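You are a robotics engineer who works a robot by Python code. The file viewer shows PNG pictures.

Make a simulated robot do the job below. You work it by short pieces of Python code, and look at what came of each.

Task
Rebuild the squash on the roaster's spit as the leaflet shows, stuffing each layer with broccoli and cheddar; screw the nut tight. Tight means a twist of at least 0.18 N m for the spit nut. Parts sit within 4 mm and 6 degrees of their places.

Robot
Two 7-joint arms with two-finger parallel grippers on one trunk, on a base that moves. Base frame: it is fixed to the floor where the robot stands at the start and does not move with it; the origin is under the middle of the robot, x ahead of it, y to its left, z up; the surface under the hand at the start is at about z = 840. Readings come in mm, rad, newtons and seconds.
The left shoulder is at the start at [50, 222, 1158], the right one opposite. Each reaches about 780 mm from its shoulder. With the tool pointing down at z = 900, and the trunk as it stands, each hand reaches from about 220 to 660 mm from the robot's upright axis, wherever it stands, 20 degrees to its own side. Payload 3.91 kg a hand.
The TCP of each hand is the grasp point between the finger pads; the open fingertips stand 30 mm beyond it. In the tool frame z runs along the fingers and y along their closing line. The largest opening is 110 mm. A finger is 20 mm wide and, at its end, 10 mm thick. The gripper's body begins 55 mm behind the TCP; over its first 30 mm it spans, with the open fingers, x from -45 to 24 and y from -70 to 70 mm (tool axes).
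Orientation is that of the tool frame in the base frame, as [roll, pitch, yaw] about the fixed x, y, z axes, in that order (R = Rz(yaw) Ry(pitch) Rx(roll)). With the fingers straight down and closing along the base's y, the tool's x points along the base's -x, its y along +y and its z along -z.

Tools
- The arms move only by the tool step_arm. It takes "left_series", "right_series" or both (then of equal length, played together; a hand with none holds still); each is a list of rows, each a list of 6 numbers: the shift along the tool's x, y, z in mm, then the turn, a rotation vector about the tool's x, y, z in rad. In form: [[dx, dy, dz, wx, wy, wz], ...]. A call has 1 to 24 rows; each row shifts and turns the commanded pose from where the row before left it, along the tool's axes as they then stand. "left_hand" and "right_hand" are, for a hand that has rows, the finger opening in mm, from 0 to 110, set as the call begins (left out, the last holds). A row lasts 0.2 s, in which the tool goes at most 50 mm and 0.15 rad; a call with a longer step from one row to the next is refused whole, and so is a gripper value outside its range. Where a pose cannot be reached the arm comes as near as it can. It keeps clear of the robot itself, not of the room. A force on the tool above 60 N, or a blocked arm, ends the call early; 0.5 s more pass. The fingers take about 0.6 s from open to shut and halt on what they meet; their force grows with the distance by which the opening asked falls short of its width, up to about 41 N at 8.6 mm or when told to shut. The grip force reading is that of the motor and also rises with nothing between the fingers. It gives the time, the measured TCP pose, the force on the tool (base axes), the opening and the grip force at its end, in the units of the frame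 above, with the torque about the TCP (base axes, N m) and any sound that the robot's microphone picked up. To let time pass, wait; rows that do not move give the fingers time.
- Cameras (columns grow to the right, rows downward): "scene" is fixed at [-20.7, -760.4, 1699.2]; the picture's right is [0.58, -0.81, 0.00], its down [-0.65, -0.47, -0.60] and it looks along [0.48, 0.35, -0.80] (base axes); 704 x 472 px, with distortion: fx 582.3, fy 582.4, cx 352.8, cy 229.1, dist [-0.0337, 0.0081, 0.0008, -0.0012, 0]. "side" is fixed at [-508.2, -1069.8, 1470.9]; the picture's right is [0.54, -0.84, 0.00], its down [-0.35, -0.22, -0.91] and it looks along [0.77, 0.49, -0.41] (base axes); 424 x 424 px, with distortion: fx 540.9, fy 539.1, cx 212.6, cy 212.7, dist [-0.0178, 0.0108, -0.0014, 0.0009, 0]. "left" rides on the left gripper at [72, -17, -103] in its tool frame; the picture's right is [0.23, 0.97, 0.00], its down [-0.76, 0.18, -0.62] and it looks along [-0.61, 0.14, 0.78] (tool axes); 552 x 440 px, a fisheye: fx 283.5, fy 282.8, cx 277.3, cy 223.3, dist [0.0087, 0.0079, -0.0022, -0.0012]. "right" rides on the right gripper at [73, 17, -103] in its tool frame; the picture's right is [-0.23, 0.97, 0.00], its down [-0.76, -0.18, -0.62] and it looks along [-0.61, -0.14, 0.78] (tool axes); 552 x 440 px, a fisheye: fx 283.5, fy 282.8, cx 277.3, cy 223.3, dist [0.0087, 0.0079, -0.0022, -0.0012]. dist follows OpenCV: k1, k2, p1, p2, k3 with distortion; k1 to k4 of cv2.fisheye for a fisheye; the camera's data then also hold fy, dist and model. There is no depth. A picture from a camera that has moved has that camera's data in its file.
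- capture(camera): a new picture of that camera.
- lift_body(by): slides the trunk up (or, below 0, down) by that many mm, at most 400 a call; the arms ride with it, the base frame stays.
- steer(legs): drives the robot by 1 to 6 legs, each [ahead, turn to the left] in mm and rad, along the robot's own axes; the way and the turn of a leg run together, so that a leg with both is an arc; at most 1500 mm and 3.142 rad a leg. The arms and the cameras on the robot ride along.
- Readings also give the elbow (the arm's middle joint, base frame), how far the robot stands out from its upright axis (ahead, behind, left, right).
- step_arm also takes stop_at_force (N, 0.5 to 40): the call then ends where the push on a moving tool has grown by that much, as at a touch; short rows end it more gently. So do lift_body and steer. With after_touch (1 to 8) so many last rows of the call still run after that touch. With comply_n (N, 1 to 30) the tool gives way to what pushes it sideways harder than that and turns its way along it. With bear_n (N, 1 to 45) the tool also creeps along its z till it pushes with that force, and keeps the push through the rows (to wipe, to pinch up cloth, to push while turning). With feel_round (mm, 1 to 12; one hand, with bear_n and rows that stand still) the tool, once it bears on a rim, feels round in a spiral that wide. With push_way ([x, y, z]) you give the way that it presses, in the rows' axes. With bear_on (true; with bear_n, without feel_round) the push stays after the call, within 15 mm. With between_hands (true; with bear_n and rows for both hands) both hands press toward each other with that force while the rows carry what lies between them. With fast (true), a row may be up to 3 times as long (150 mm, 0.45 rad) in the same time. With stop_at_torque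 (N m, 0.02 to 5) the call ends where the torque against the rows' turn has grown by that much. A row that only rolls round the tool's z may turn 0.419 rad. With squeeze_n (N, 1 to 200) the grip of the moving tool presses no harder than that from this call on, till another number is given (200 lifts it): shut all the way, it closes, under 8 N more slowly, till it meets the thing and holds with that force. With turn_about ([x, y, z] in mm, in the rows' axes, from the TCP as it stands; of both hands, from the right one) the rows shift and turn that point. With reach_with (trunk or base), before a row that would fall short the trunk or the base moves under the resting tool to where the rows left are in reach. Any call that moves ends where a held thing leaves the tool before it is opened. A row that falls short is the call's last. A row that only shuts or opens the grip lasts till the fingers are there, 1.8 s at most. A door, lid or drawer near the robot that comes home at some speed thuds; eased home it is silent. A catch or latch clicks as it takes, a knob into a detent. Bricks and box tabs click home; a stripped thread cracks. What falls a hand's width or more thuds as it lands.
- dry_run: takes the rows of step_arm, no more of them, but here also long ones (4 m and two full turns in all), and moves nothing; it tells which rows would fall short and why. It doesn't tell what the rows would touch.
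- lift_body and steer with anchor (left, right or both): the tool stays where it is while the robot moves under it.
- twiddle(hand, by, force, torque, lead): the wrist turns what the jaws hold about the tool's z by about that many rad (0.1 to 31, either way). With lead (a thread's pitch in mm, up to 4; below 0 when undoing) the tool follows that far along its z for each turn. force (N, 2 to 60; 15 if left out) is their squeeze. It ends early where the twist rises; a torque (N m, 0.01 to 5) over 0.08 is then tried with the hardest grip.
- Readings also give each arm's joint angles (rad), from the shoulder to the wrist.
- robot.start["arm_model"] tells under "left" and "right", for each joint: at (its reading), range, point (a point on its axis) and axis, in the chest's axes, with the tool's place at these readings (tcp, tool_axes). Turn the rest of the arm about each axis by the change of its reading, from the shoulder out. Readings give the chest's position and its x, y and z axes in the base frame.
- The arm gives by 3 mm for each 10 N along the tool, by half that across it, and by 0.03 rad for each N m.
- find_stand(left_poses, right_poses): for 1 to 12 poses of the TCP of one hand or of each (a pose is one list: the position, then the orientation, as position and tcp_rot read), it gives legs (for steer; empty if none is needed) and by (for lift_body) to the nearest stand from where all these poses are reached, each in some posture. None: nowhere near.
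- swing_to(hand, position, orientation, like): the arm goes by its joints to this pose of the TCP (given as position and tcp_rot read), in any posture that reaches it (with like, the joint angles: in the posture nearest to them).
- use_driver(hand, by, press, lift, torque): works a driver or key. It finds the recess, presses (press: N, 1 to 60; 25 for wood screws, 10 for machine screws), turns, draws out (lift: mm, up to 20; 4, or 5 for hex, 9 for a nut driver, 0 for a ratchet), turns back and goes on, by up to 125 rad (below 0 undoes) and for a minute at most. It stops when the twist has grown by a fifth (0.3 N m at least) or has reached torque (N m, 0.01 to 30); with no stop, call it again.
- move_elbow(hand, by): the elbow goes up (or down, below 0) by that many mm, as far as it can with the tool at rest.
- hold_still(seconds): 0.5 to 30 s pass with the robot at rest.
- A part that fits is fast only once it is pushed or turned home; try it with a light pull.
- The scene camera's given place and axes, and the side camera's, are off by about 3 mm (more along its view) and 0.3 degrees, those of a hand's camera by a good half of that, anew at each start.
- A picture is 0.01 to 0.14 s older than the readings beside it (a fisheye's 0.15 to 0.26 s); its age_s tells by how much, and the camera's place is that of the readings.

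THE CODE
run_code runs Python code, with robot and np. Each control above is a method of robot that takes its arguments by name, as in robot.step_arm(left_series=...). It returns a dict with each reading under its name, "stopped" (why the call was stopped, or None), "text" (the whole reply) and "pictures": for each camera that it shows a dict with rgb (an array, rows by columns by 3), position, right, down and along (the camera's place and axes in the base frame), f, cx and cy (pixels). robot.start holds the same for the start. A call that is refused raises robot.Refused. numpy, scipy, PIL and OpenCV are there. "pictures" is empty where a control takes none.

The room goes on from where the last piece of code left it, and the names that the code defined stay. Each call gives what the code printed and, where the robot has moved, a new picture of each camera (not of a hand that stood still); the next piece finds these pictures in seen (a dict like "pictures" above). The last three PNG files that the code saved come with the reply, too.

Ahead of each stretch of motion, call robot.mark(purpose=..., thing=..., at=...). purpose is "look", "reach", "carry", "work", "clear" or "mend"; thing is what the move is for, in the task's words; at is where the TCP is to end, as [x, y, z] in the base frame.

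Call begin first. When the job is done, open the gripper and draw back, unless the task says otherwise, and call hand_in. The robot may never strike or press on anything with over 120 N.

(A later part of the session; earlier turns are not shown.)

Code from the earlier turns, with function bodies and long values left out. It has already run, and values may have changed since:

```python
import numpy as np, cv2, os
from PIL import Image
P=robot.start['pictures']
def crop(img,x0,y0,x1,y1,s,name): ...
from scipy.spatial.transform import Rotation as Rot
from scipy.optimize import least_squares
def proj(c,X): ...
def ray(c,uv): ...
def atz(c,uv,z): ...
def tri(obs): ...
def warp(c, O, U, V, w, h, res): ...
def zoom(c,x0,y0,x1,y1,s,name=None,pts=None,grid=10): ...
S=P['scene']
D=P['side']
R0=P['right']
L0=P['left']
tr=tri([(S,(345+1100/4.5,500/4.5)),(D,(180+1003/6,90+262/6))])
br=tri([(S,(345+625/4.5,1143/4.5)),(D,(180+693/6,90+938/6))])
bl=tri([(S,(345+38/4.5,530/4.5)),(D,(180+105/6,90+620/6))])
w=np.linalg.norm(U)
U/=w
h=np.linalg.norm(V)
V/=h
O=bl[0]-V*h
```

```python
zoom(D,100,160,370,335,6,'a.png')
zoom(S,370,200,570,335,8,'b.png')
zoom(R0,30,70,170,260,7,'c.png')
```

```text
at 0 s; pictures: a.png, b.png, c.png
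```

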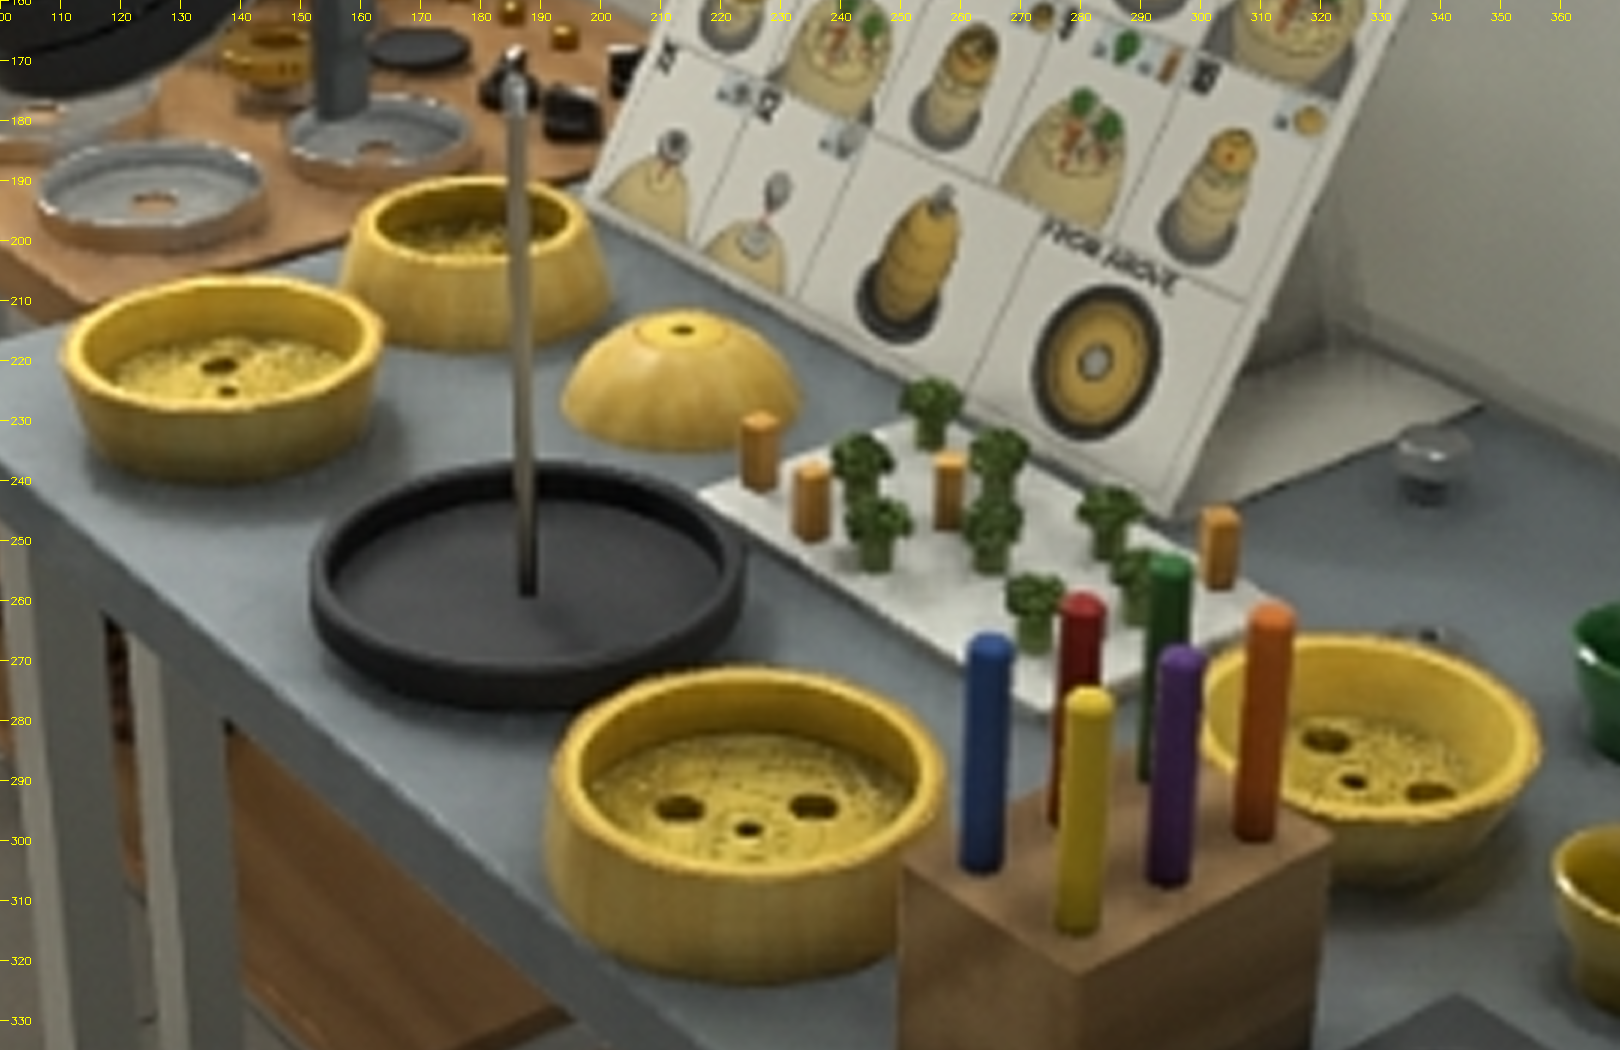

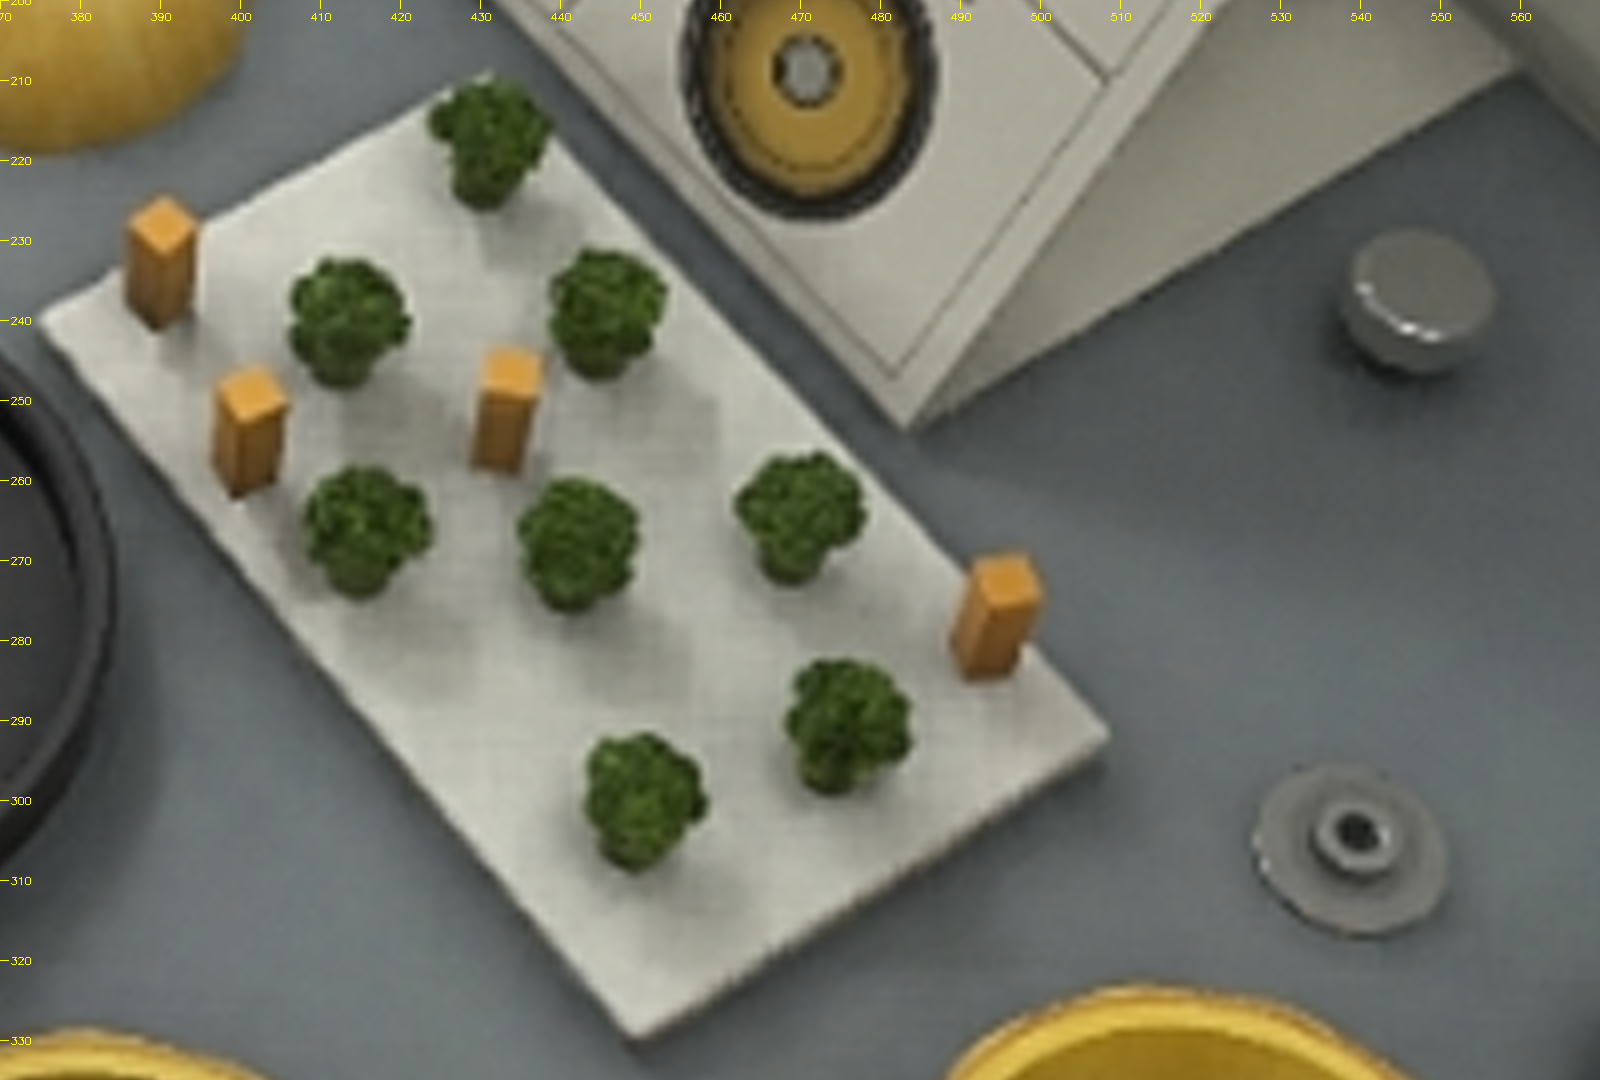

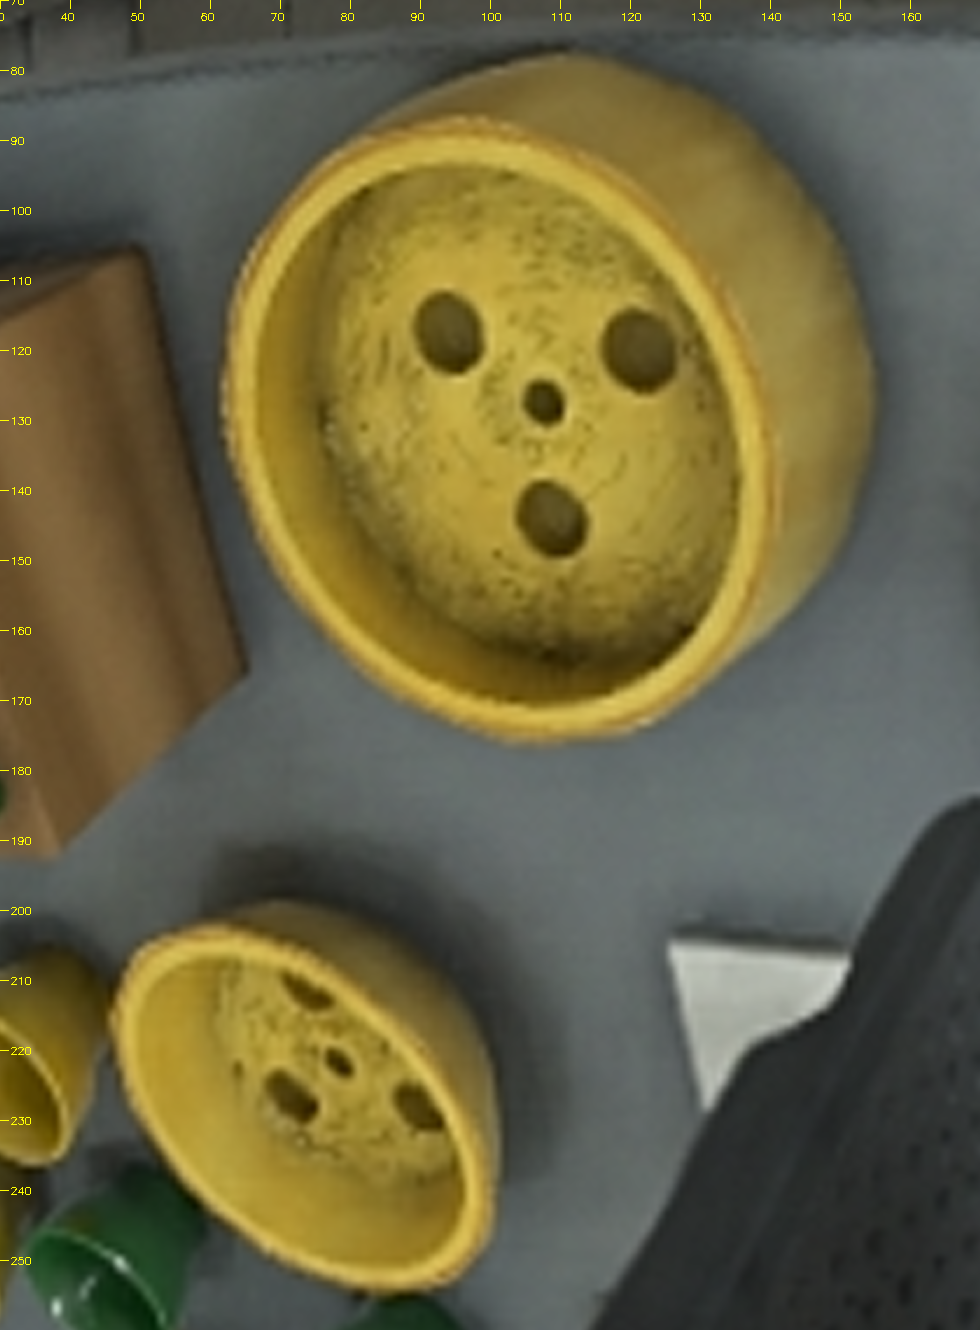

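```python
np.set_printoptions(precision=2,suppress=True,linewidth=160)
def zz(x0,y0,s): return lambda X,Y:(x0+X/s,y0+Y/s)
sa=zz(325,310,6);sb=zz(235,110,6);lc=zz(0,40,7);da=zz(100,160,6);rc=zz(30,70,7);r2=zz(40,60,3.4);sp=zz(370,200,8)
obs={
'L3c':[(S,sa(332,396)),(D,da(749,829)),(R0,rc(544,403))],
'L3a':[(S,sa(242,344)),(D,da(679,808)),(R0,rc(639,351))],
'L3b':[(S,sa(423,348)),(D,da(813,806)),(R0,rc(552,518))],
'L3d':[(S,sa(332,496)),(R0,rc(448,332))],
'L1c':[(S,sa(1155,338)),(D,da(1354,782)),(R0,rc(338,1062))],
'L1a':[(S,sa(1128,242)),(D,da(1325,740))],
'L1b':[(S,sa(1258,376)),(D,da(1430,793)),(R0,rc(291,1095))],
'L2c':[(S,sb(197,521)),(D,da(227,391)),(L0,lc(813,441))],
'L2a':[(S,sb(129,564)),(L0,lc(840,321))],
'L2b':[(D,da(220,365)),(L0,lc(895,534))],
'L2d':[(R0,r2(1127,410)),(L0,lc(712,468))],
'cap':[(S,sb(833,453)),(D,da(682,330)),(L0,lc(291,921)),(R0,r2(883,682))],
'L4a':[(S,sb(471,217)),(L0,lc(724,1039))],
'spit_top':[(S,sb(572,520)),(D,da(514,83))],
'spit_base':[(S,sb(598,1003)),(D,da(527,593)),(R0,r2(672,335)),(L0,lc(122,136))],
'plateA':[(S,sp(40,318)),(D,da(695,494)),(R0,r2(718,535)),(L0,lc(150,542))],
'plateB':[(S,sp(638,1038)),(D,da(1042,712)),(R0,rc(668,941))],
'ch1':[(S,sp(163,224)),(D,da(760,419)),(R0,r2(679,614))],
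'ch2':[(S,sp(252,393)),(D,da(812,468)),(R0,r2(578,588))],
'ch3':[(S,sp(512,372)),(D,da(950,459)),(R0,r2(527,657))],
'ch4':[(S,sp(1007,579)),(D,da(1220,513))],
'nut':[(S,sp(1422,282)),(D,da(1436,442))],
'washer':[(S,sp(1357,832)),(D,da(1430,636))],
}
for k,o in obs.items():
    X,r=tri(o);print(k,X,r)
```

```text
L3c [ 283.63 -590.9   858.41] [array([-1.6,  0.4]), array([0.3, 0.4]), array([-0.3,  1.7])]
L3a [ 281.67 -564.23  858.52] [array([-1.8,  0.4]), array([0.3, 0.4]), array([-0.3,  1.8])]
L3b [ 307.38 -602.28  858.45] [array([-1.9,  0.5]), array([0.4, 0.4]), array([-0.3,  1.9])]
L3d [ 261.83 -606.3   856.82] [array([-1.3,  1.2]), array([0.1, 1.8])]
L1c [ 416.66 -754.06  861.73] [array([-1.7,  0.6]), array([0.5, 0.4]), array([-0. ,  1.5])]
L1a [ 436.81 -736.26  863.6 ] [array([-1.5, -0.1]), array([ 1.1, -0.2])]
L1b [ 422.12 -779.52  862.59] [array([-2. ,  0.4]), array([0.6, 0.6]), array([-0.2,  1.6])]
L2c [ 454.97 -219.77  856.02] [array([-1.5,  0.1]), array([0.3, 0.6]), array([-1. ,  1.5])]
L2a [ 430.12 -214.4   853.46] [array([-0.9,  0.8]), array([-0.6,  1.5])]
L2b [ 471.69 -199.32  857.31] [array([-0.4,  0.3]), array([-0.6,  0.9])]
L2d [ 460.79 -244.08  853.73] [array([-0. ,  0.3]), array([ 0.1, -0.2])]
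cap [ 579.65 -375.19  874.77] [array([-1.6,  0.5]), array([0.4, 0.9]), array([-0.7,  1.2]), array([0.2, 0.9])]
L4a [ 582.89 -232.71  888.71] [array([-0.8,  1.6]), array([-0.4,  2.2])]
spit_top [ 391.97 -423.5  1060.84] [array([-1.2, -0.1]), array([0.8, 0. ])]
spit_base [ 388.77 -425.41  848.55] [array([-1.7,  0.5]), array([0.3, 0.8]), array([0.6, 1.4]), array([-1. ,  0.7])]
plateA [ 494.62 -435.71  846.14] [array([-2.2,  0.7]), array([0.3, 1.6]), array([1. , 1.4]), array([-1.8,  1.7])]
plateB [ 414.71 -636.33  852.08] [array([-2.1,  0.6]), array([0.7, 0.4]), array([-0.1,  1.7])]
ch1 [ 509.25 -457.86  882.99] [array([-1.8,  0.6]), array([0.4, 0.8]), array([-0.1,  2.5])]
ch2 [ 483.22 -497.9   883.07] [array([-1.7,  0.5]), array([0.4, 0.7]), array([-0.2,  2.1])]
ch3 [ 519.76 -540.21  882.93] [array([-1.8,  0.7]), array([0.5, 0.7]), array([-0. ,  2.2])]
ch4 [ 533.99 -651.16  886.35] [array([-1.4, -0. ]), array([ 1. , -0.2])]
nut [ 668.12 -688.54  870.4 ] [array([-1.1,  0. ]), array([ 0.8, -0.2])]
washer [ 543.52 -735.1   853.38] [array([-1.2, -0. ]), array([ 0.9, -0.2])]
at 0 s; pictures: none, as the robot has not moved
```

```python
import time
from scipy.ndimage import map_coordinates, gaussian_filter
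from scipy.sparse import lil_matrix
MOUNT={k:np.zeros(6) for k in ['scene','side','left','right']}
def corr(c,m):
    A=np.array([c['right'],c['down'],c['along']]).T
    u,_,vt=np.linalg.svd(A);A=u@vt
    B=A@Rot.from_rotvec(m[3:]).as_matrix()
    d=dict(c);d['position']=c['position']+A@m[:3];d['right'],d['down'],d['along']=B.T
    return d
FR={}   # frames: name -> dict(cam, raw, dp)
def addframe(name,cam,pic):
    FR[name]=dict(cam=cam,raw=pic,dp=np.zeros(6))
def C(name):
    f=FR[name];return corr(f['raw'],MOUNT[f['cam']]+f['dp'])
addframe('S0','scene',S);addframe('D0','side',D);addframe('R0','right',R0);addframe('L0','left',L0)
names={id(S):'S0',id(D):'D0',id(R0):'R0',id(L0):'L0'}
PT={};POBS=[]   # point features
for k,o in obs.items():
    if k in('L4a',):continue
    PT[k]=tri(o)[0]
    for c,uv in o: POBS.append((names[id(c)],k,np.array(uv),0.25 if k[0]=='L' or k=='cap' else 0.7))
CI={};COBS=[]  # horizontal circles: x,y,z,r
def circ(p,n=48,a=None):
    a=np.linspace(0,2*np.pi,n,endpoint=False) if a is None else a
    return np.c_[p[0]+p[3]*np.cos(a),p[1]+p[3]*np.sin(a),np.full(len(a),p[2])]
def cres(c,p,uv):
    X=atz(c,uv,p[2]);a=np.arctan2(X[:,1]-p[1],X[:,0]-p[0])
    q=proj(c,circ(p,a=a));t=proj(c,circ(p,a=a+1e-3))-q;t/=np.linalg.norm(t,axis=1,keepdims=True)
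    return (uv-q)[:,0]*t[:,1]-(uv-q)[:,1]*t[:,0]
SIG={'scene':[3,3,5,.005,.005,.005],'side':[3,3,5,.005,.005,.005],'left':[1.6,1.6,2.5,.003,.003,.003],'right':[1.6,1.6,2.5,.003,.003,.003]}
def BA(verbose=True,extra=None):
    keys=[('m',k,6) for k in MOUNT]+[('f',k,6) for k in FR if FR[k]['cam'] in('left','right')]+[('p',k,3) for k in PT]+[('c',k,4) for k in CI]
    def get(t,k): return {'m':lambda:MOUNT[k],'f':lambda:FR[k]['dp'],'p':lambda:PT[k],'c':lambda:CI[k]}[t]()
    idx={};i=0
    for t,k,n in keys: idx[t,k]=slice(i,i+n);i+=n
    x0=np.concatenate([get(t,k) for t,k,n in keys]).astype(float)
    sc=np.ones(len(x0))
    for t,k,n in keys:
        if n==6: sc[idx[t,k]]=[1,1,1,.002,.002,.002]
    def blocks(x):
        cams={k:corr(f['raw'],x[idx['m',f['cam']]]+(x[idx['f',k]] if ('f',k) in idx else 0)) for k,f in FR.items()}
        out=[]
        for k in MOUNT: out.append((x[idx['m',k]]/SIG[k],[('m',k)]))
        for k in FR:
            if ('f',k) in idx: out.append((x[idx['f',k]]/np.array([.35,.35,.35,.001,.001,.001]),[('f',k)]))
        for fn,k,uv,s in POBS:
            out.append(((proj(cams[fn],x[idx['p',k]])[0]-uv)/s,[('m',FR[fn]['cam']),('f',fn),('p',k)]))
        for fn,k,uv,s in COBS:
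            out.append((cres(cams[fn],x[idx['c',k]],uv)/s,[('m',FR[fn]['cam']),('f',fn),('c',k)]))
        if extra:
            out+=extra(lambda t,k:x[idx[t,k]])
        return out
    b=blocks(x0);sp_=lil_matrix((sum(len(r) for r,_ in b),len(x0)),dtype=int);j=0
    for r,dep in b:
        for d in dep:
            if d in idx: sp_[j:j+len(r),idx[d]]=1
        j+=len(r)
    from scipy.optimize._numdiff import approx_derivative,group_columns
    grp=group_columns(sp_);f=lambda y:np.concatenate([r for r,_ in blocks(y*sc)])
    y=x0/sc
    for it in range(8):
        r=f(y);J=approx_derivative(f,y,method='2-point',abs_step=1e-4,f0=r,sparsity=(sp_,grp)).toarray()
        w=1/np.sqrt(1+(r/2.5)**2)
        H=(J*w[:,None]**2).T@J+1e-6*np.eye(len(y));dy=-np.linalg.solve(H,J.T@(w**2*r));y=y+dy
        if np.abs(dy).max()<0.01:break
    x=y*sc;sd=np.sqrt(np.diag(np.linalg.inv(H)))*sc
    global SD;SD={k:sd[v] for k,v in idx.items()}
    for t,k,n in keys: get(t,k)[:]=x[idx[t,k]]
    if verbose:
        print('rms',np.sqrt(np.mean(r**2)),'it',it)
        for k in MOUNT: print(k,MOUNT[k][:3],MOUNT[k][3:]*1000,'sd',SD['m',k][:3],SD['m',k][3:]*1000)
BA()
for k in PT: print(k,PT[k],SD['p',k],[ (fn,np.round(proj(C(fn),PT[k])[0]-uv,1)) for fn,kk,uv,s in POBS if kk==k])
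```

```text
rms 0.32084846532414063 it 3
scene [-0.52  1.5   1.58] [-0.63 -3.47  1.  ] sd [2.25 2.47 2.77] [2.48 2.63 2.42]
side [-0.15  0.22 -1.57] [-2.03 -0.01  1.32] sd [2.29 2.45 3.97] [2.24 2.02 2.97]
left [-0.06  0.06 -1.53] [ 0.27 -1.06 -1.33] sd [1.42 1.39 2.06] [2.75 2.76 2.48]
right [0.37 0.45 1.35] [-0.52 -0.28  0.02] sd [1.34 1.32 1.85] [2.59 2.48 2.08]
L3c [ 282.91 -590.14  856.27] [1.67 1.9  2.3 ] [('S0', array([ 0.2, -0.1])), ('D0', array([-0.1, -0. ])), ('R0', array([ 0. , -0.1]))]
L3a [ 280.98 -563.49  856.33] [1.65 1.85 2.3 ] [('S0', array([ 0.1, -0. ])), ('D0', array([ 0., -0.])), ('R0', array([-0. , -0.1]))]
L3b [ 306.68 -601.53  856.25] [1.7  1.93 2.31] [('S0', array([-0.1,  0. ])), ('D0', array([0., 0.])), ('R0', array([-0. ,  0.1]))]
L3d [ 260.78 -604.68  856.73] [1.67 1.93 2.33] [('S0', array([-0.,  0.])), ('R0', array([0. , 0.1]))]
L1c [ 415.94 -753.19  859.56] [1.98 2.31 2.44] [('S0', array([0.1, 0.1])), ('D0', array([-0.1, -0.1])), ('R0', array([ 0.1, -0.1]))]
L1a [ 435.55 -735.18  859.94] [2.15 2.28 2.62] [('S0', array([-0.1,  0. ])), ('D0', array([ 0.2, -0. ]))]
L1b [ 421.41 -778.8   860.33] [2.01 2.38 2.46] [('S0', array([-0.1, -0. ])), ('D0', array([0. , 0.1])), ('R0', array([-0.1,  0.1]))]
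L2c [ 452.54 -220.12  855.62] [1.99 1.5  2.84] [('S0', array([0., 0.])), ('D0', array([-0., -0.])), ('L0', array([ 0., -0.]))]
L2a [ 427.01 -214.17  855.56] [1.92 1.5  2.87] [('S0', array([-0.,  0.])), ('L0', array([-0.,  0.]))]
L2b [ 470.8  -200.78  855.74] [2.08 1.52 2.96] [('D0', array([-0.,  0.])), ('L0', array([-0.,  0.]))]
L2d [ 460.13 -244.85  855.86] [1.95 1.52 2.68] [('R0', array([-0. ,  0.1])), ('L0', array([ 0. , -0.1]))]
cap [ 577.46 -375.18  875.04] [2.38 1.61 2.67] [('S0', array([ 0. , -0.2])), ('D0', array([ 0. , -0.1])), ('L0', array([0., 0.])), ('R0', array([-0.1, -0.2]))]
spit_top [ 390.07 -422.75 1058.75] [2.82 2.34 3.21] [('S0', array([-0., -0.])), ('D0', array([0.1, 0. ]))]
spit_base [ 387.29 -425.41  848.71] [1.97 1.74 2.82] [('S0', array([ 0.1, -0.1])), ('D0', array([ 0.1, -0.2])), ('R0', array([-0. , -0.2])), ('L0', array([ 0.1, -0.1]))]
plateA [ 492.77 -435.86  845.94] [2.33 1.82 2.96] [('S0', array([-0.3,  0.3])), ('D0', array([0.1, 0.8])), ('R0', array([ 0.4, -0.1])), ('L0', array([-0.8,  0.6]))]
plateB [ 414.01 -635.58  849.97] [2.15 2.17 2.76] [('S0', array([-0.2,  0.1])), ('D0', array([ 0.3, -0.1])), ('R0', array([0.1, 0.1]))]
ch1 [ 508.09 -457.01  881.02] [2.52 1.84 2.98] [('S0', array([-0.2,  0.3])), ('D0', array([-0.1,  0.4])), ('R0', array([0. , 0.6]))]
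ch2 [ 482.2  -497.03  881.09] [2.35 1.88 2.85] [('S0', array([-0.1,  0. ])), ('D0', array([-0.1,  0.2])), ('R0', array([-0. ,  0.2]))]
ch3 [ 518.68 -539.36  880.95] [2.48 1.99 2.86] [('S0', array([-0.2,  0.2])), ('D0', array([-0. ,  0.3])), ('R0', array([0. , 0.5]))]
ch4 [ 532.82 -649.94  882.63] [3.56 2.39 3.91] [('S0', array([-0.1,  0. ])), ('D0', array([ 0.2, -0. ]))]
nut [ 667.4  -687.09  865.95] [4.58 2.57 4.4 ] [('S0', array([ 0.1, -0. ])), ('D0', array([-0.1,  0. ]))]
washer [ 542.49 -733.82  849.25] [3.6  2.53 3.99] [('S0', array([ 0., -0.])), ('D0', array([-0.1,  0. ]))]
at 0 s; pictures: none, as the robot has not moved
```

```python
def edges(c,p,pol,w=2.0,n=48,a=None,ch=None,minG=4):
    """pol=+1: brighter outside the circle"""
    img=c['rgb'].astype(float)
    g=img.mean(2) if ch is None else img@np.array(ch,float)
    g=gaussian_filter(g,0.5)
    a=np.linspace(0,2*np.pi,n,endpoint=False) if a is None else np.array(a)
    q=proj(c,circ(p,a=a));t=proj(c,circ(p,a=a+1e-3))-q;t/=np.linalg.norm(t,axis=1,keepdims=True)
    nn=np.c_[t[:,1],-t[:,0]];o=proj(c,circ([p[0],p[1],p[2],p[3]+.1],a=a))-q
    nn*=np.sign((nn*o).sum(1))[:,None]
    s=np.arange(-w-.5,w+.51,.1);out=[]
    for qi,ni in zip(q,nn):
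        pts=qi+s[:,None]*ni
        if pts.min()<1 or pts[:,0].max()>g.shape[1]-2 or pts[:,1].max()>g.shape[0]-2: continue
        x0,y0=np.maximum(np.floor(pts.min(0)).astype(int)-5,0);x1,y1=np.ceil(pts.max(0)).astype(int)+6
        v=map_coordinates(g[y0:y1,x0:x1],[pts[:,1]-y0,pts[:,0]-x0],order=3,mode='nearest')
        d=(v[10:]-v[:-10])*pol;i=np.argmax(d)
        if 0<i<len(d)-1 and d[i]>minG: out.append(qi+s[i+5]*ni)
    return np.array(out).reshape(-1,2)
def fitc(views,p,pol,fix=(),ws=(3,2,1.2),n=64,ch=None,minG=4,verbose=True):
    """views: list of frame names or (name, angles)"""
    p=np.array(p,float);free=[i for i in range(4) if i not in fix]
    for w in ws:
        E=[]
        for v in views:
            nm,a=(v,None) if isinstance(v,str) else v
            c=C(nm);e=edges(c,p,pol,w,n,a,ch,minG)
            if len(e):E.append((nm,c,e))
        def f(x):
            q=p.copy();q[free]=x
            return np.concatenate([cres(c,q,e) for _,c,e in E])
        r=least_squares(f,p[free],loss='cauchy',f_scale=0.3);p[free]=r.x
    if verbose: print(p,[(nm,len(e),round(float(np.median(np.abs(cres(c,p,e)))),2)) for nm,c,e in E])
    return p,E
RIM={}
RIM['L1'],_=fitc(['S0','D0','R0'],[416,-753,887,58],+1)
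RIM['L2'],_=fitc(['L0','D0','R0'],[452.5,-220,885,65],+1)
RIM['L3'],_=fitc(['S0','D0','R0'],[283,-590,885,61],+1)
X=atz(C('S0'),sb(549,225),856)[0];print(X)
RIM['L4'],_=fitc(['S0','D0','L0'],[X[0],X[1],885,43],+1)
for k in ['L1','L2','L3']:
    v={'L1':['S0','D0','R0'],'L2':['L0','D0'],'L3':['S0','D0','R0']}[k]
    print(k,'hole');fitc(v,[*PT[k+'c'],5],+1,ws=(1.5,1),n=24)
    print(k,'pocket');fitc(v,[*PT[k+'b'],9.5],+1,ws=(1.5,1),n=24)
    print(k,'outer');fitc(v,[*RIM[k][:3],RIM[k][3]+8],-1,fix=(0,1,2),ws=(2,1.5),ch=(1,1,-1.2))
print('L4 outer');fitc(['S0','D0','L0'],[*RIM['L4'][:3],RIM['L4'][3]+8],-1,fix=(0,1,2),ws=(2,1.5),ch=(1,1,-1.2))
print('cap hole');fitc(['S0','D0','L0'],[*PT['cap'],5],+1,ws=(1.5,1),n=24)
```

```text
[ 416.02 -753.21  883.75   52.23] [('S0', 64, 0.1), ('D0', 56, 0.19), ('R0', 64, 0.11)]
[ 452.66 -220.04  880.73   60.5 ] [('L0', 64, 0.1), ('D0', 64, 0.2), ('R0', 44, 0.2)]
[ 282.88 -590.09  881.18   57.29] [('S0', 64, 0.1), ('D0', 63, 0.1), ('R0', 64, 0.11)]
[ 618.8  -232.12  856.  ]
[ 618.9  -232.39  880.73   45.18] [('S0', 64, 0.1), ('D0', 61, 0.2), ('L0', 27, 0.09)]
L1 hole
[ 416.12 -753.15  859.56    4.85] [('S0', 24, 0.11), ('D0', 24, 0.1), ('R0', 24, 0.1)]
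L1 pocket
[ 421.69 -779.03  859.79    8.87] [('S0', 24, 0.09), ('D0', 19, 0.16), ('R0', 24, 0.13)]
L1 outer
[ 416.02 -753.21  883.75   60.53] [('S0', 64, 0.21), ('D0', 51, 0.3), ('R0', 63, 0.2)]
L2 hole
[ 452.94 -220.44  855.21    4.92] [('L0', 24, 0.07), ('D0', 24, 0.13)]
L2 pocket
[ 470.78 -201.07  855.39    8.69] [('L0', 24, 0.09), ('D0', 24, 0.11)]
L2 outer
[ 452.66 -220.04  880.73   68.82] [('L0', 61, 0.29), ('D0', 64, 0.2)]
L3 hole
[ 282.85 -590.12  856.32    5.01] [('S0', 24, 0.12), ('D0', 24, 0.2), ('R0', 24, 0.08)]
L3 pocket
[ 306.67 -601.66  856.33    8.92] [('S0', 24, 0.1), ('D0', 24, 0.29), ('R0', 24, 0.09)]
L3 outer
[ 282.88 -590.09  881.18   65.5 ] [('S0', 59, 0.26), ('D0', 64, 0.32), ('R0', 47, 0.27)]
L4 outer
[ 618.9  -232.39  880.73   53.6 ] [('S0', 61, 0.32), ('D0', 60, 0.19), ('L0', 36, 0.42)]
cap hole
[ 577.57 -375.42  874.82    4.85] [('S0', 24, 0.02), ('D0', 24, 0.01), ('L0', 24, 0.05)]
at 0 s; pictures: none, as the robot has not moved
```

```python
def near(name,p,half,n=30):
    c=C(name);a0=np.arctan2(c['position'][1]-p[1],c['position'][0]-p[0])
    return (name,a0+np.linspace(-half,half,n))
yel=(1,.6,-1.6)
p=[*RIM['L3'][:2],840,68.8];print('L3 base');fitc([near('S0',p,.8),near('D0',p,1.1),near('R0',p,1.2)],p,-1,fix=(0,1),ch=yel)
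p=[*RIM['L4'][:2],840,65.5];print('L4 base');fitc([near('S0',p,1.3),near('D0',p,1.1),near('L0',p,.4)],p,-1,fix=(0,1),ch=yel)
p=[577.5,-375.3,840,53.6];print('cap base');fitc([near('S0',p,1.7),near('D0',p,1.5),near('L0',p,1.8),near('R0',p,1.6)],p,-1,fix=(0,1),ch=yel)
p=[*RIM['L2'][:2],840,60.5];print('L2 base');fitc([near('D0',p,1.)],p,-1,fix=(0,1,3),ch=yel)
p=[577.5,-375.3,874.8,19];print('cap flat');fitc(['S0','L0'],p,+1,fix=(0,1,2),ch=(0,1,0),ws=(2,1))
p=[387.3,-425.4,866,80];print('roaster inner');RO,_=fitc(['S0','D0','R0'],p,+1,ws=(3,2,1.5),minG=2)
# cap silhouette rectified to the vertical plane through its axis
def sil(name,cx,cy,zlo,zhi,R,res=8):
    c=C(name);d=np.array([cx,cy])-c['position'][:2];d/=np.linalg.norm(d);U=np.array([d[1],-d[0],0])
    return warp(c,np.array([cx,cy,zhi])-U*R,U,np.array([0,0,-1.]),2*R,zhi-zlo,res)
Image.fromarray(np.vstack([sil('D0',577.5,-375.3,810,890,80),sil('D0',542.5,-733.8,830,870,80),sil('D0',667.4,-687.1,830,880,80)])).save('a.png')
Image.fromarray(np.hstack([sil(n,387.3,-425.4,830,1080,25,5) for n in ['S0','D0','R0']])).save('b.png')
zoom(D,0,0,424,424,3,'c.png',grid=20)
```

```text
L3 base
[ 282.88 -590.09  842.04   68.69] [('S0', 30, 0.21), ('D0', 26, 0.1), ('R0', 30, 0.21)]
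L4 base
[ 618.9  -232.39  841.79   65.15] [('S0', 30, 0.1), ('D0', 28, 0.11), ('L0', 8, 0.2)]
cap base
[ 577.5  -375.3   841.13   52.97] [('S0', 30, 0.2), ('D0', 27, 0.1), ('L0', 30, 0.1), ('R0', 30, 0.2)]
L2 base
[ 452.66 -220.04  841.51   60.5 ] [('D0', 30, 0.1)]
cap flat
[ 577.5  -375.3   874.8    21.37] [('S0', 64, 0.09), ('L0', 49, 0.19)]
roaster inner
[ 387.02 -425.24  864.38   78.75] [('S0', 57, 0.17), ('D0', 53, 0.56), ('R0', 37, 0.13)]
at 0 s; pictures: a.png, b.png, c.png
```

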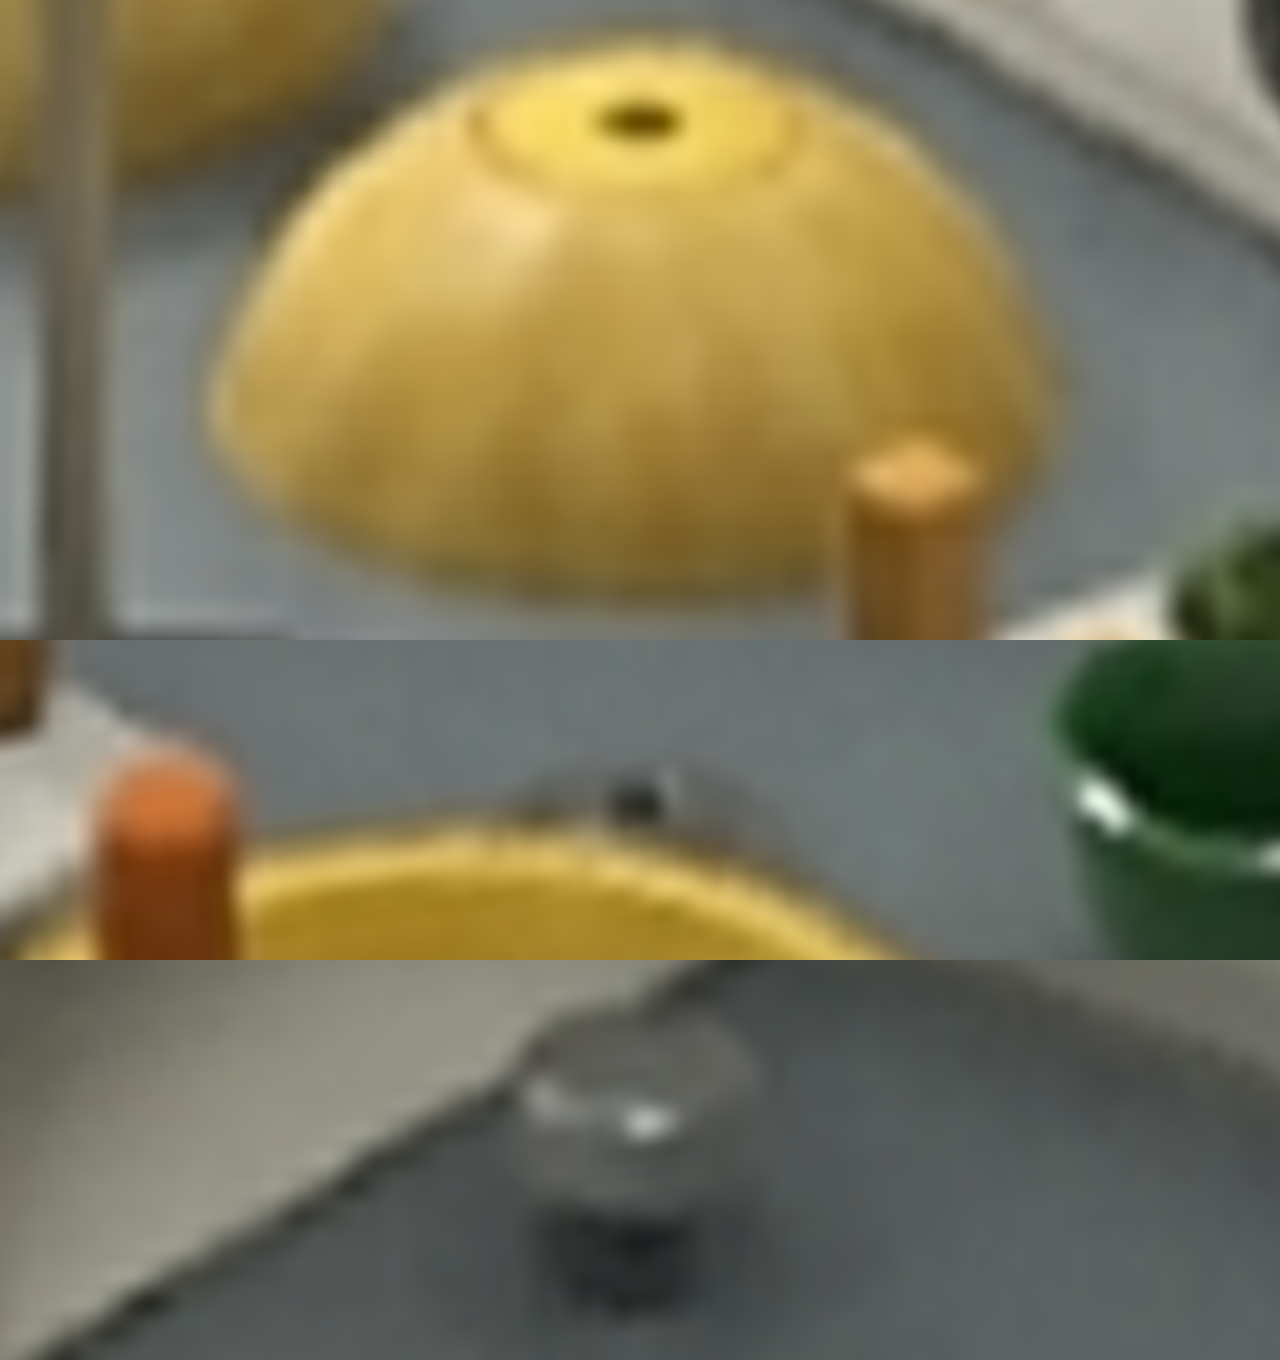

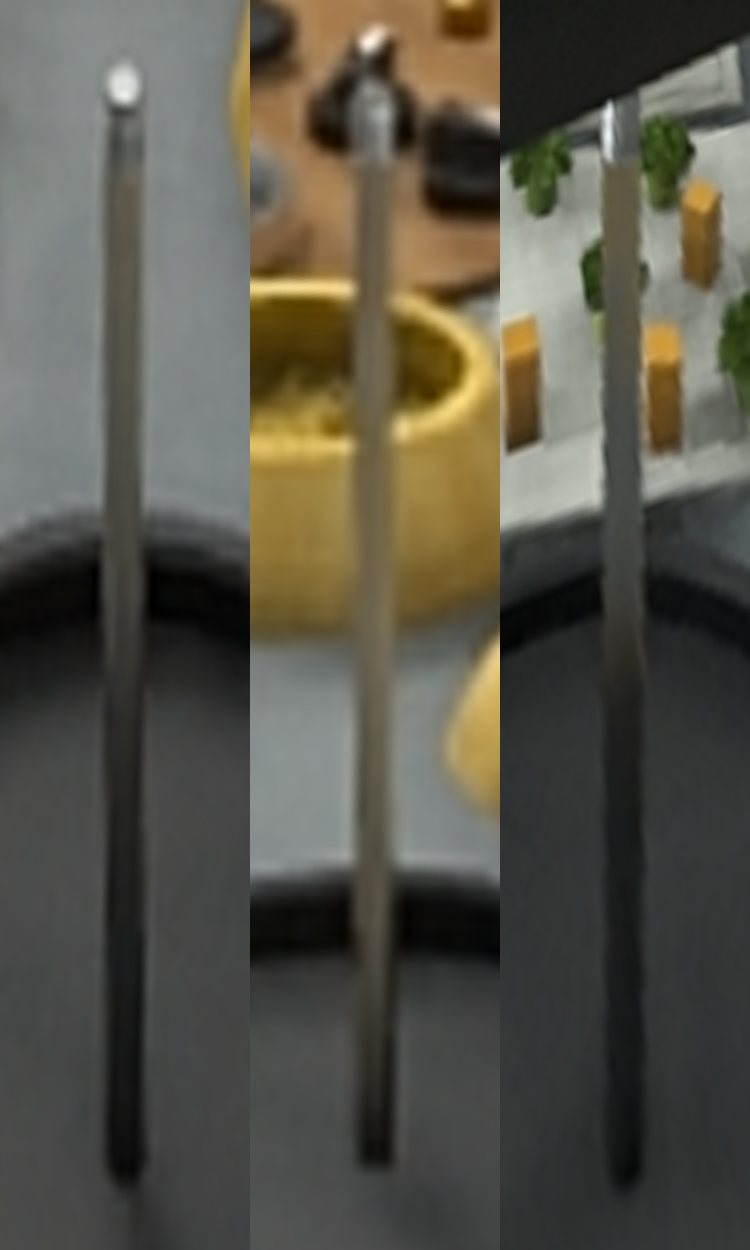

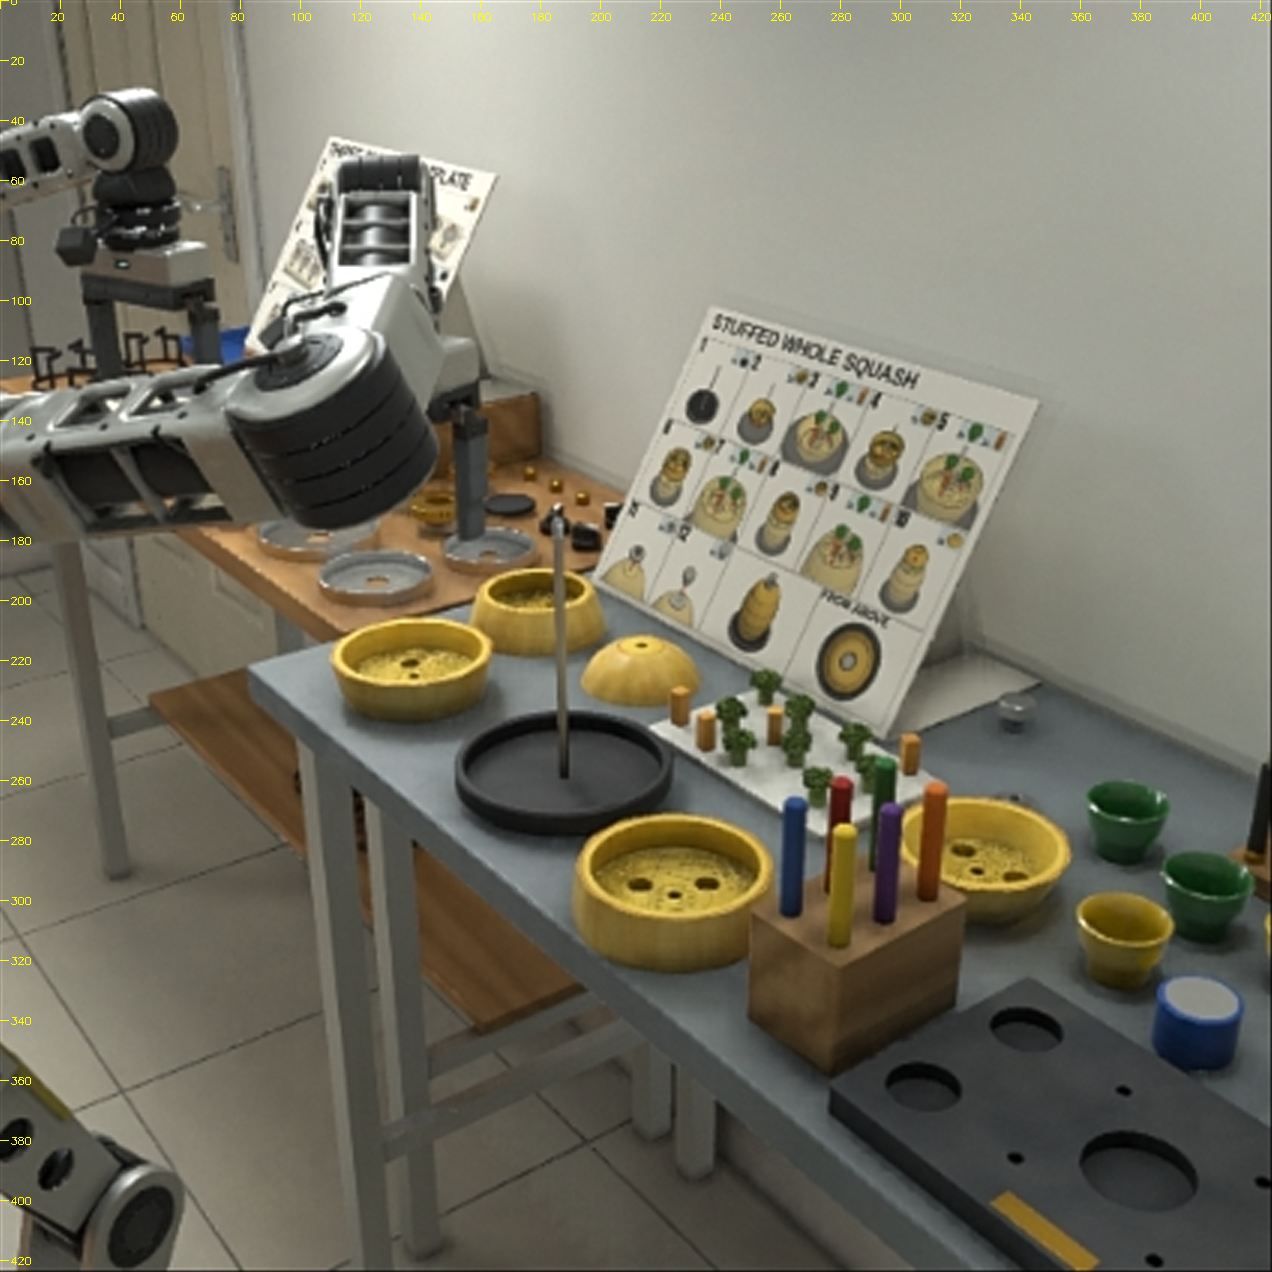

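```python
def top(name,cx,cy,z,R,res=4):
    # picture: right = -y, up = +x
    return warp(C(name),np.array([cx+R,cy+R,z]),np.array([0,-1.,0]),np.array([-1.,0,0]),2*R,2*R,res)
ims=[top('S0',*RIM['L1'][:3],78,3.3),top('L0',*RIM['L2'][:3],78,3.3),top('S0',*RIM['L3'][:3],78,3.3)]
ims2=[top('S0',*RIM['L4'][:3],78,3.3),top('R0',*RIM['L3'][:3],78,3.3),top('S0',577.5,-375.3,841.5,78,3.3)]
Image.fromarray(np.vstack([np.hstack(ims),np.hstack(ims2)])).save('a.png')
def lobes(name,p,a=None,pol=-1,ch=(1,1,-1.2),w=2.0):
    c=C(name);e=edges(c,p,pol,w,180,a,ch);X=atz(c,e,p[2]);an=np.arctan2(X[:,1]-p[1],X[:,0]-p[0]);r=np.hypot(X[:,0]-p[0],X[:,1]-p[1])
    out=[]
    for m in range(5,17):
        A=np.c_[np.ones(len(an)),np.cos(an),np.sin(an),np.cos(2*an),np.sin(2*an),np.cos(m*an),np.sin(m*an)]
        s=least_squares(lambda x:A@x-r,np.linalg.lstsq(A,r,rcond=None)[0],loss='soft_l1',f_scale=.3).x
        out.append((m,round(np.hypot(*s[-2:]),2),round(np.degrees(np.arctan2(s[-1],s[-2]))/m,1)))
    return sorted(out,key=lambda t:-t[1])[:3]
print('L1',lobes('S0',[*RIM['L1'][:3],60.5]));print('L2',lobes('L0',[*RIM['L2'][:3],68.8]));print('L3',lobes('S0',[*RIM['L3'][:3],65.5]),lobes('R0',[*RIM['L3'][:3],65.5]));print('L4',lobes('S0',[*RIM['L4'][:3],53.6]))
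def ang(P,c): return round(float(np.degrees(np.arctan2(P[1]-c[1],P[0]-c[0]))),1),round(float(np.hypot(P[0]-c[0],P[1]-c[1])),1)
for k in PT:
    if k[0]=='L' and k[2]!='c':print(k,ang(PT[k],PT[k[:2]+'c']))
for uv in [sb(471,217),sb(600,179)]: print('L4',ang(atz(C('S0'),uv,855.8)[0],RIM['L4']))
zoom(D,0,20,90,135,11,'b.png')
zoom(S,0,30,310,472,3,'c.png',grid=20)
```

```text
L1 [(12, np.float64(0.53), np.float64(12.1)), (8, np.float64(0.12), np.float64(-19.4)), (13, np.float64(0.09), np.float64(10.7))]
L2 [(12, np.float64(0.74), np.float64(-13.0)), (11, np.float64(0.1), np.float64(-1.7)), (16, np.float64(0.09), np.float64(4.2))]
L3 [(12, np.float64(0.71), np.float64(4.3)), (7, np.float64(0.14), np.float64(-16.9)), (8, np.float64(0.1), np.float64(16.7))] [(12, np.float64(0.82), np.float64(3.4)), (5, np.float64(0.4), np.float64(20.9)), (11, np.float64(0.37), np.float64(15.3))]
L4 [(12, np.float64(0.95), np.float64(-1.6)), (8, np.float64(0.71), np.float64(-4.0)), (6, np.float64(0.43), np.float64(9.5))]
L3a (94.2, 26.7)
L3b (-25.6, 26.4)
L3d (-146.7, 26.5)
L1a (42.6, 26.6)
L1b (-77.9, 26.2)
L2a (166.9, 26.2)
L2b (46.7, 26.6)
L2d (-72.9, 25.9)
L4 (116.9, 26.9)
L4 (-1.2, 27.4)
at 0 s; pictures: a.png, b.png, c.png
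```

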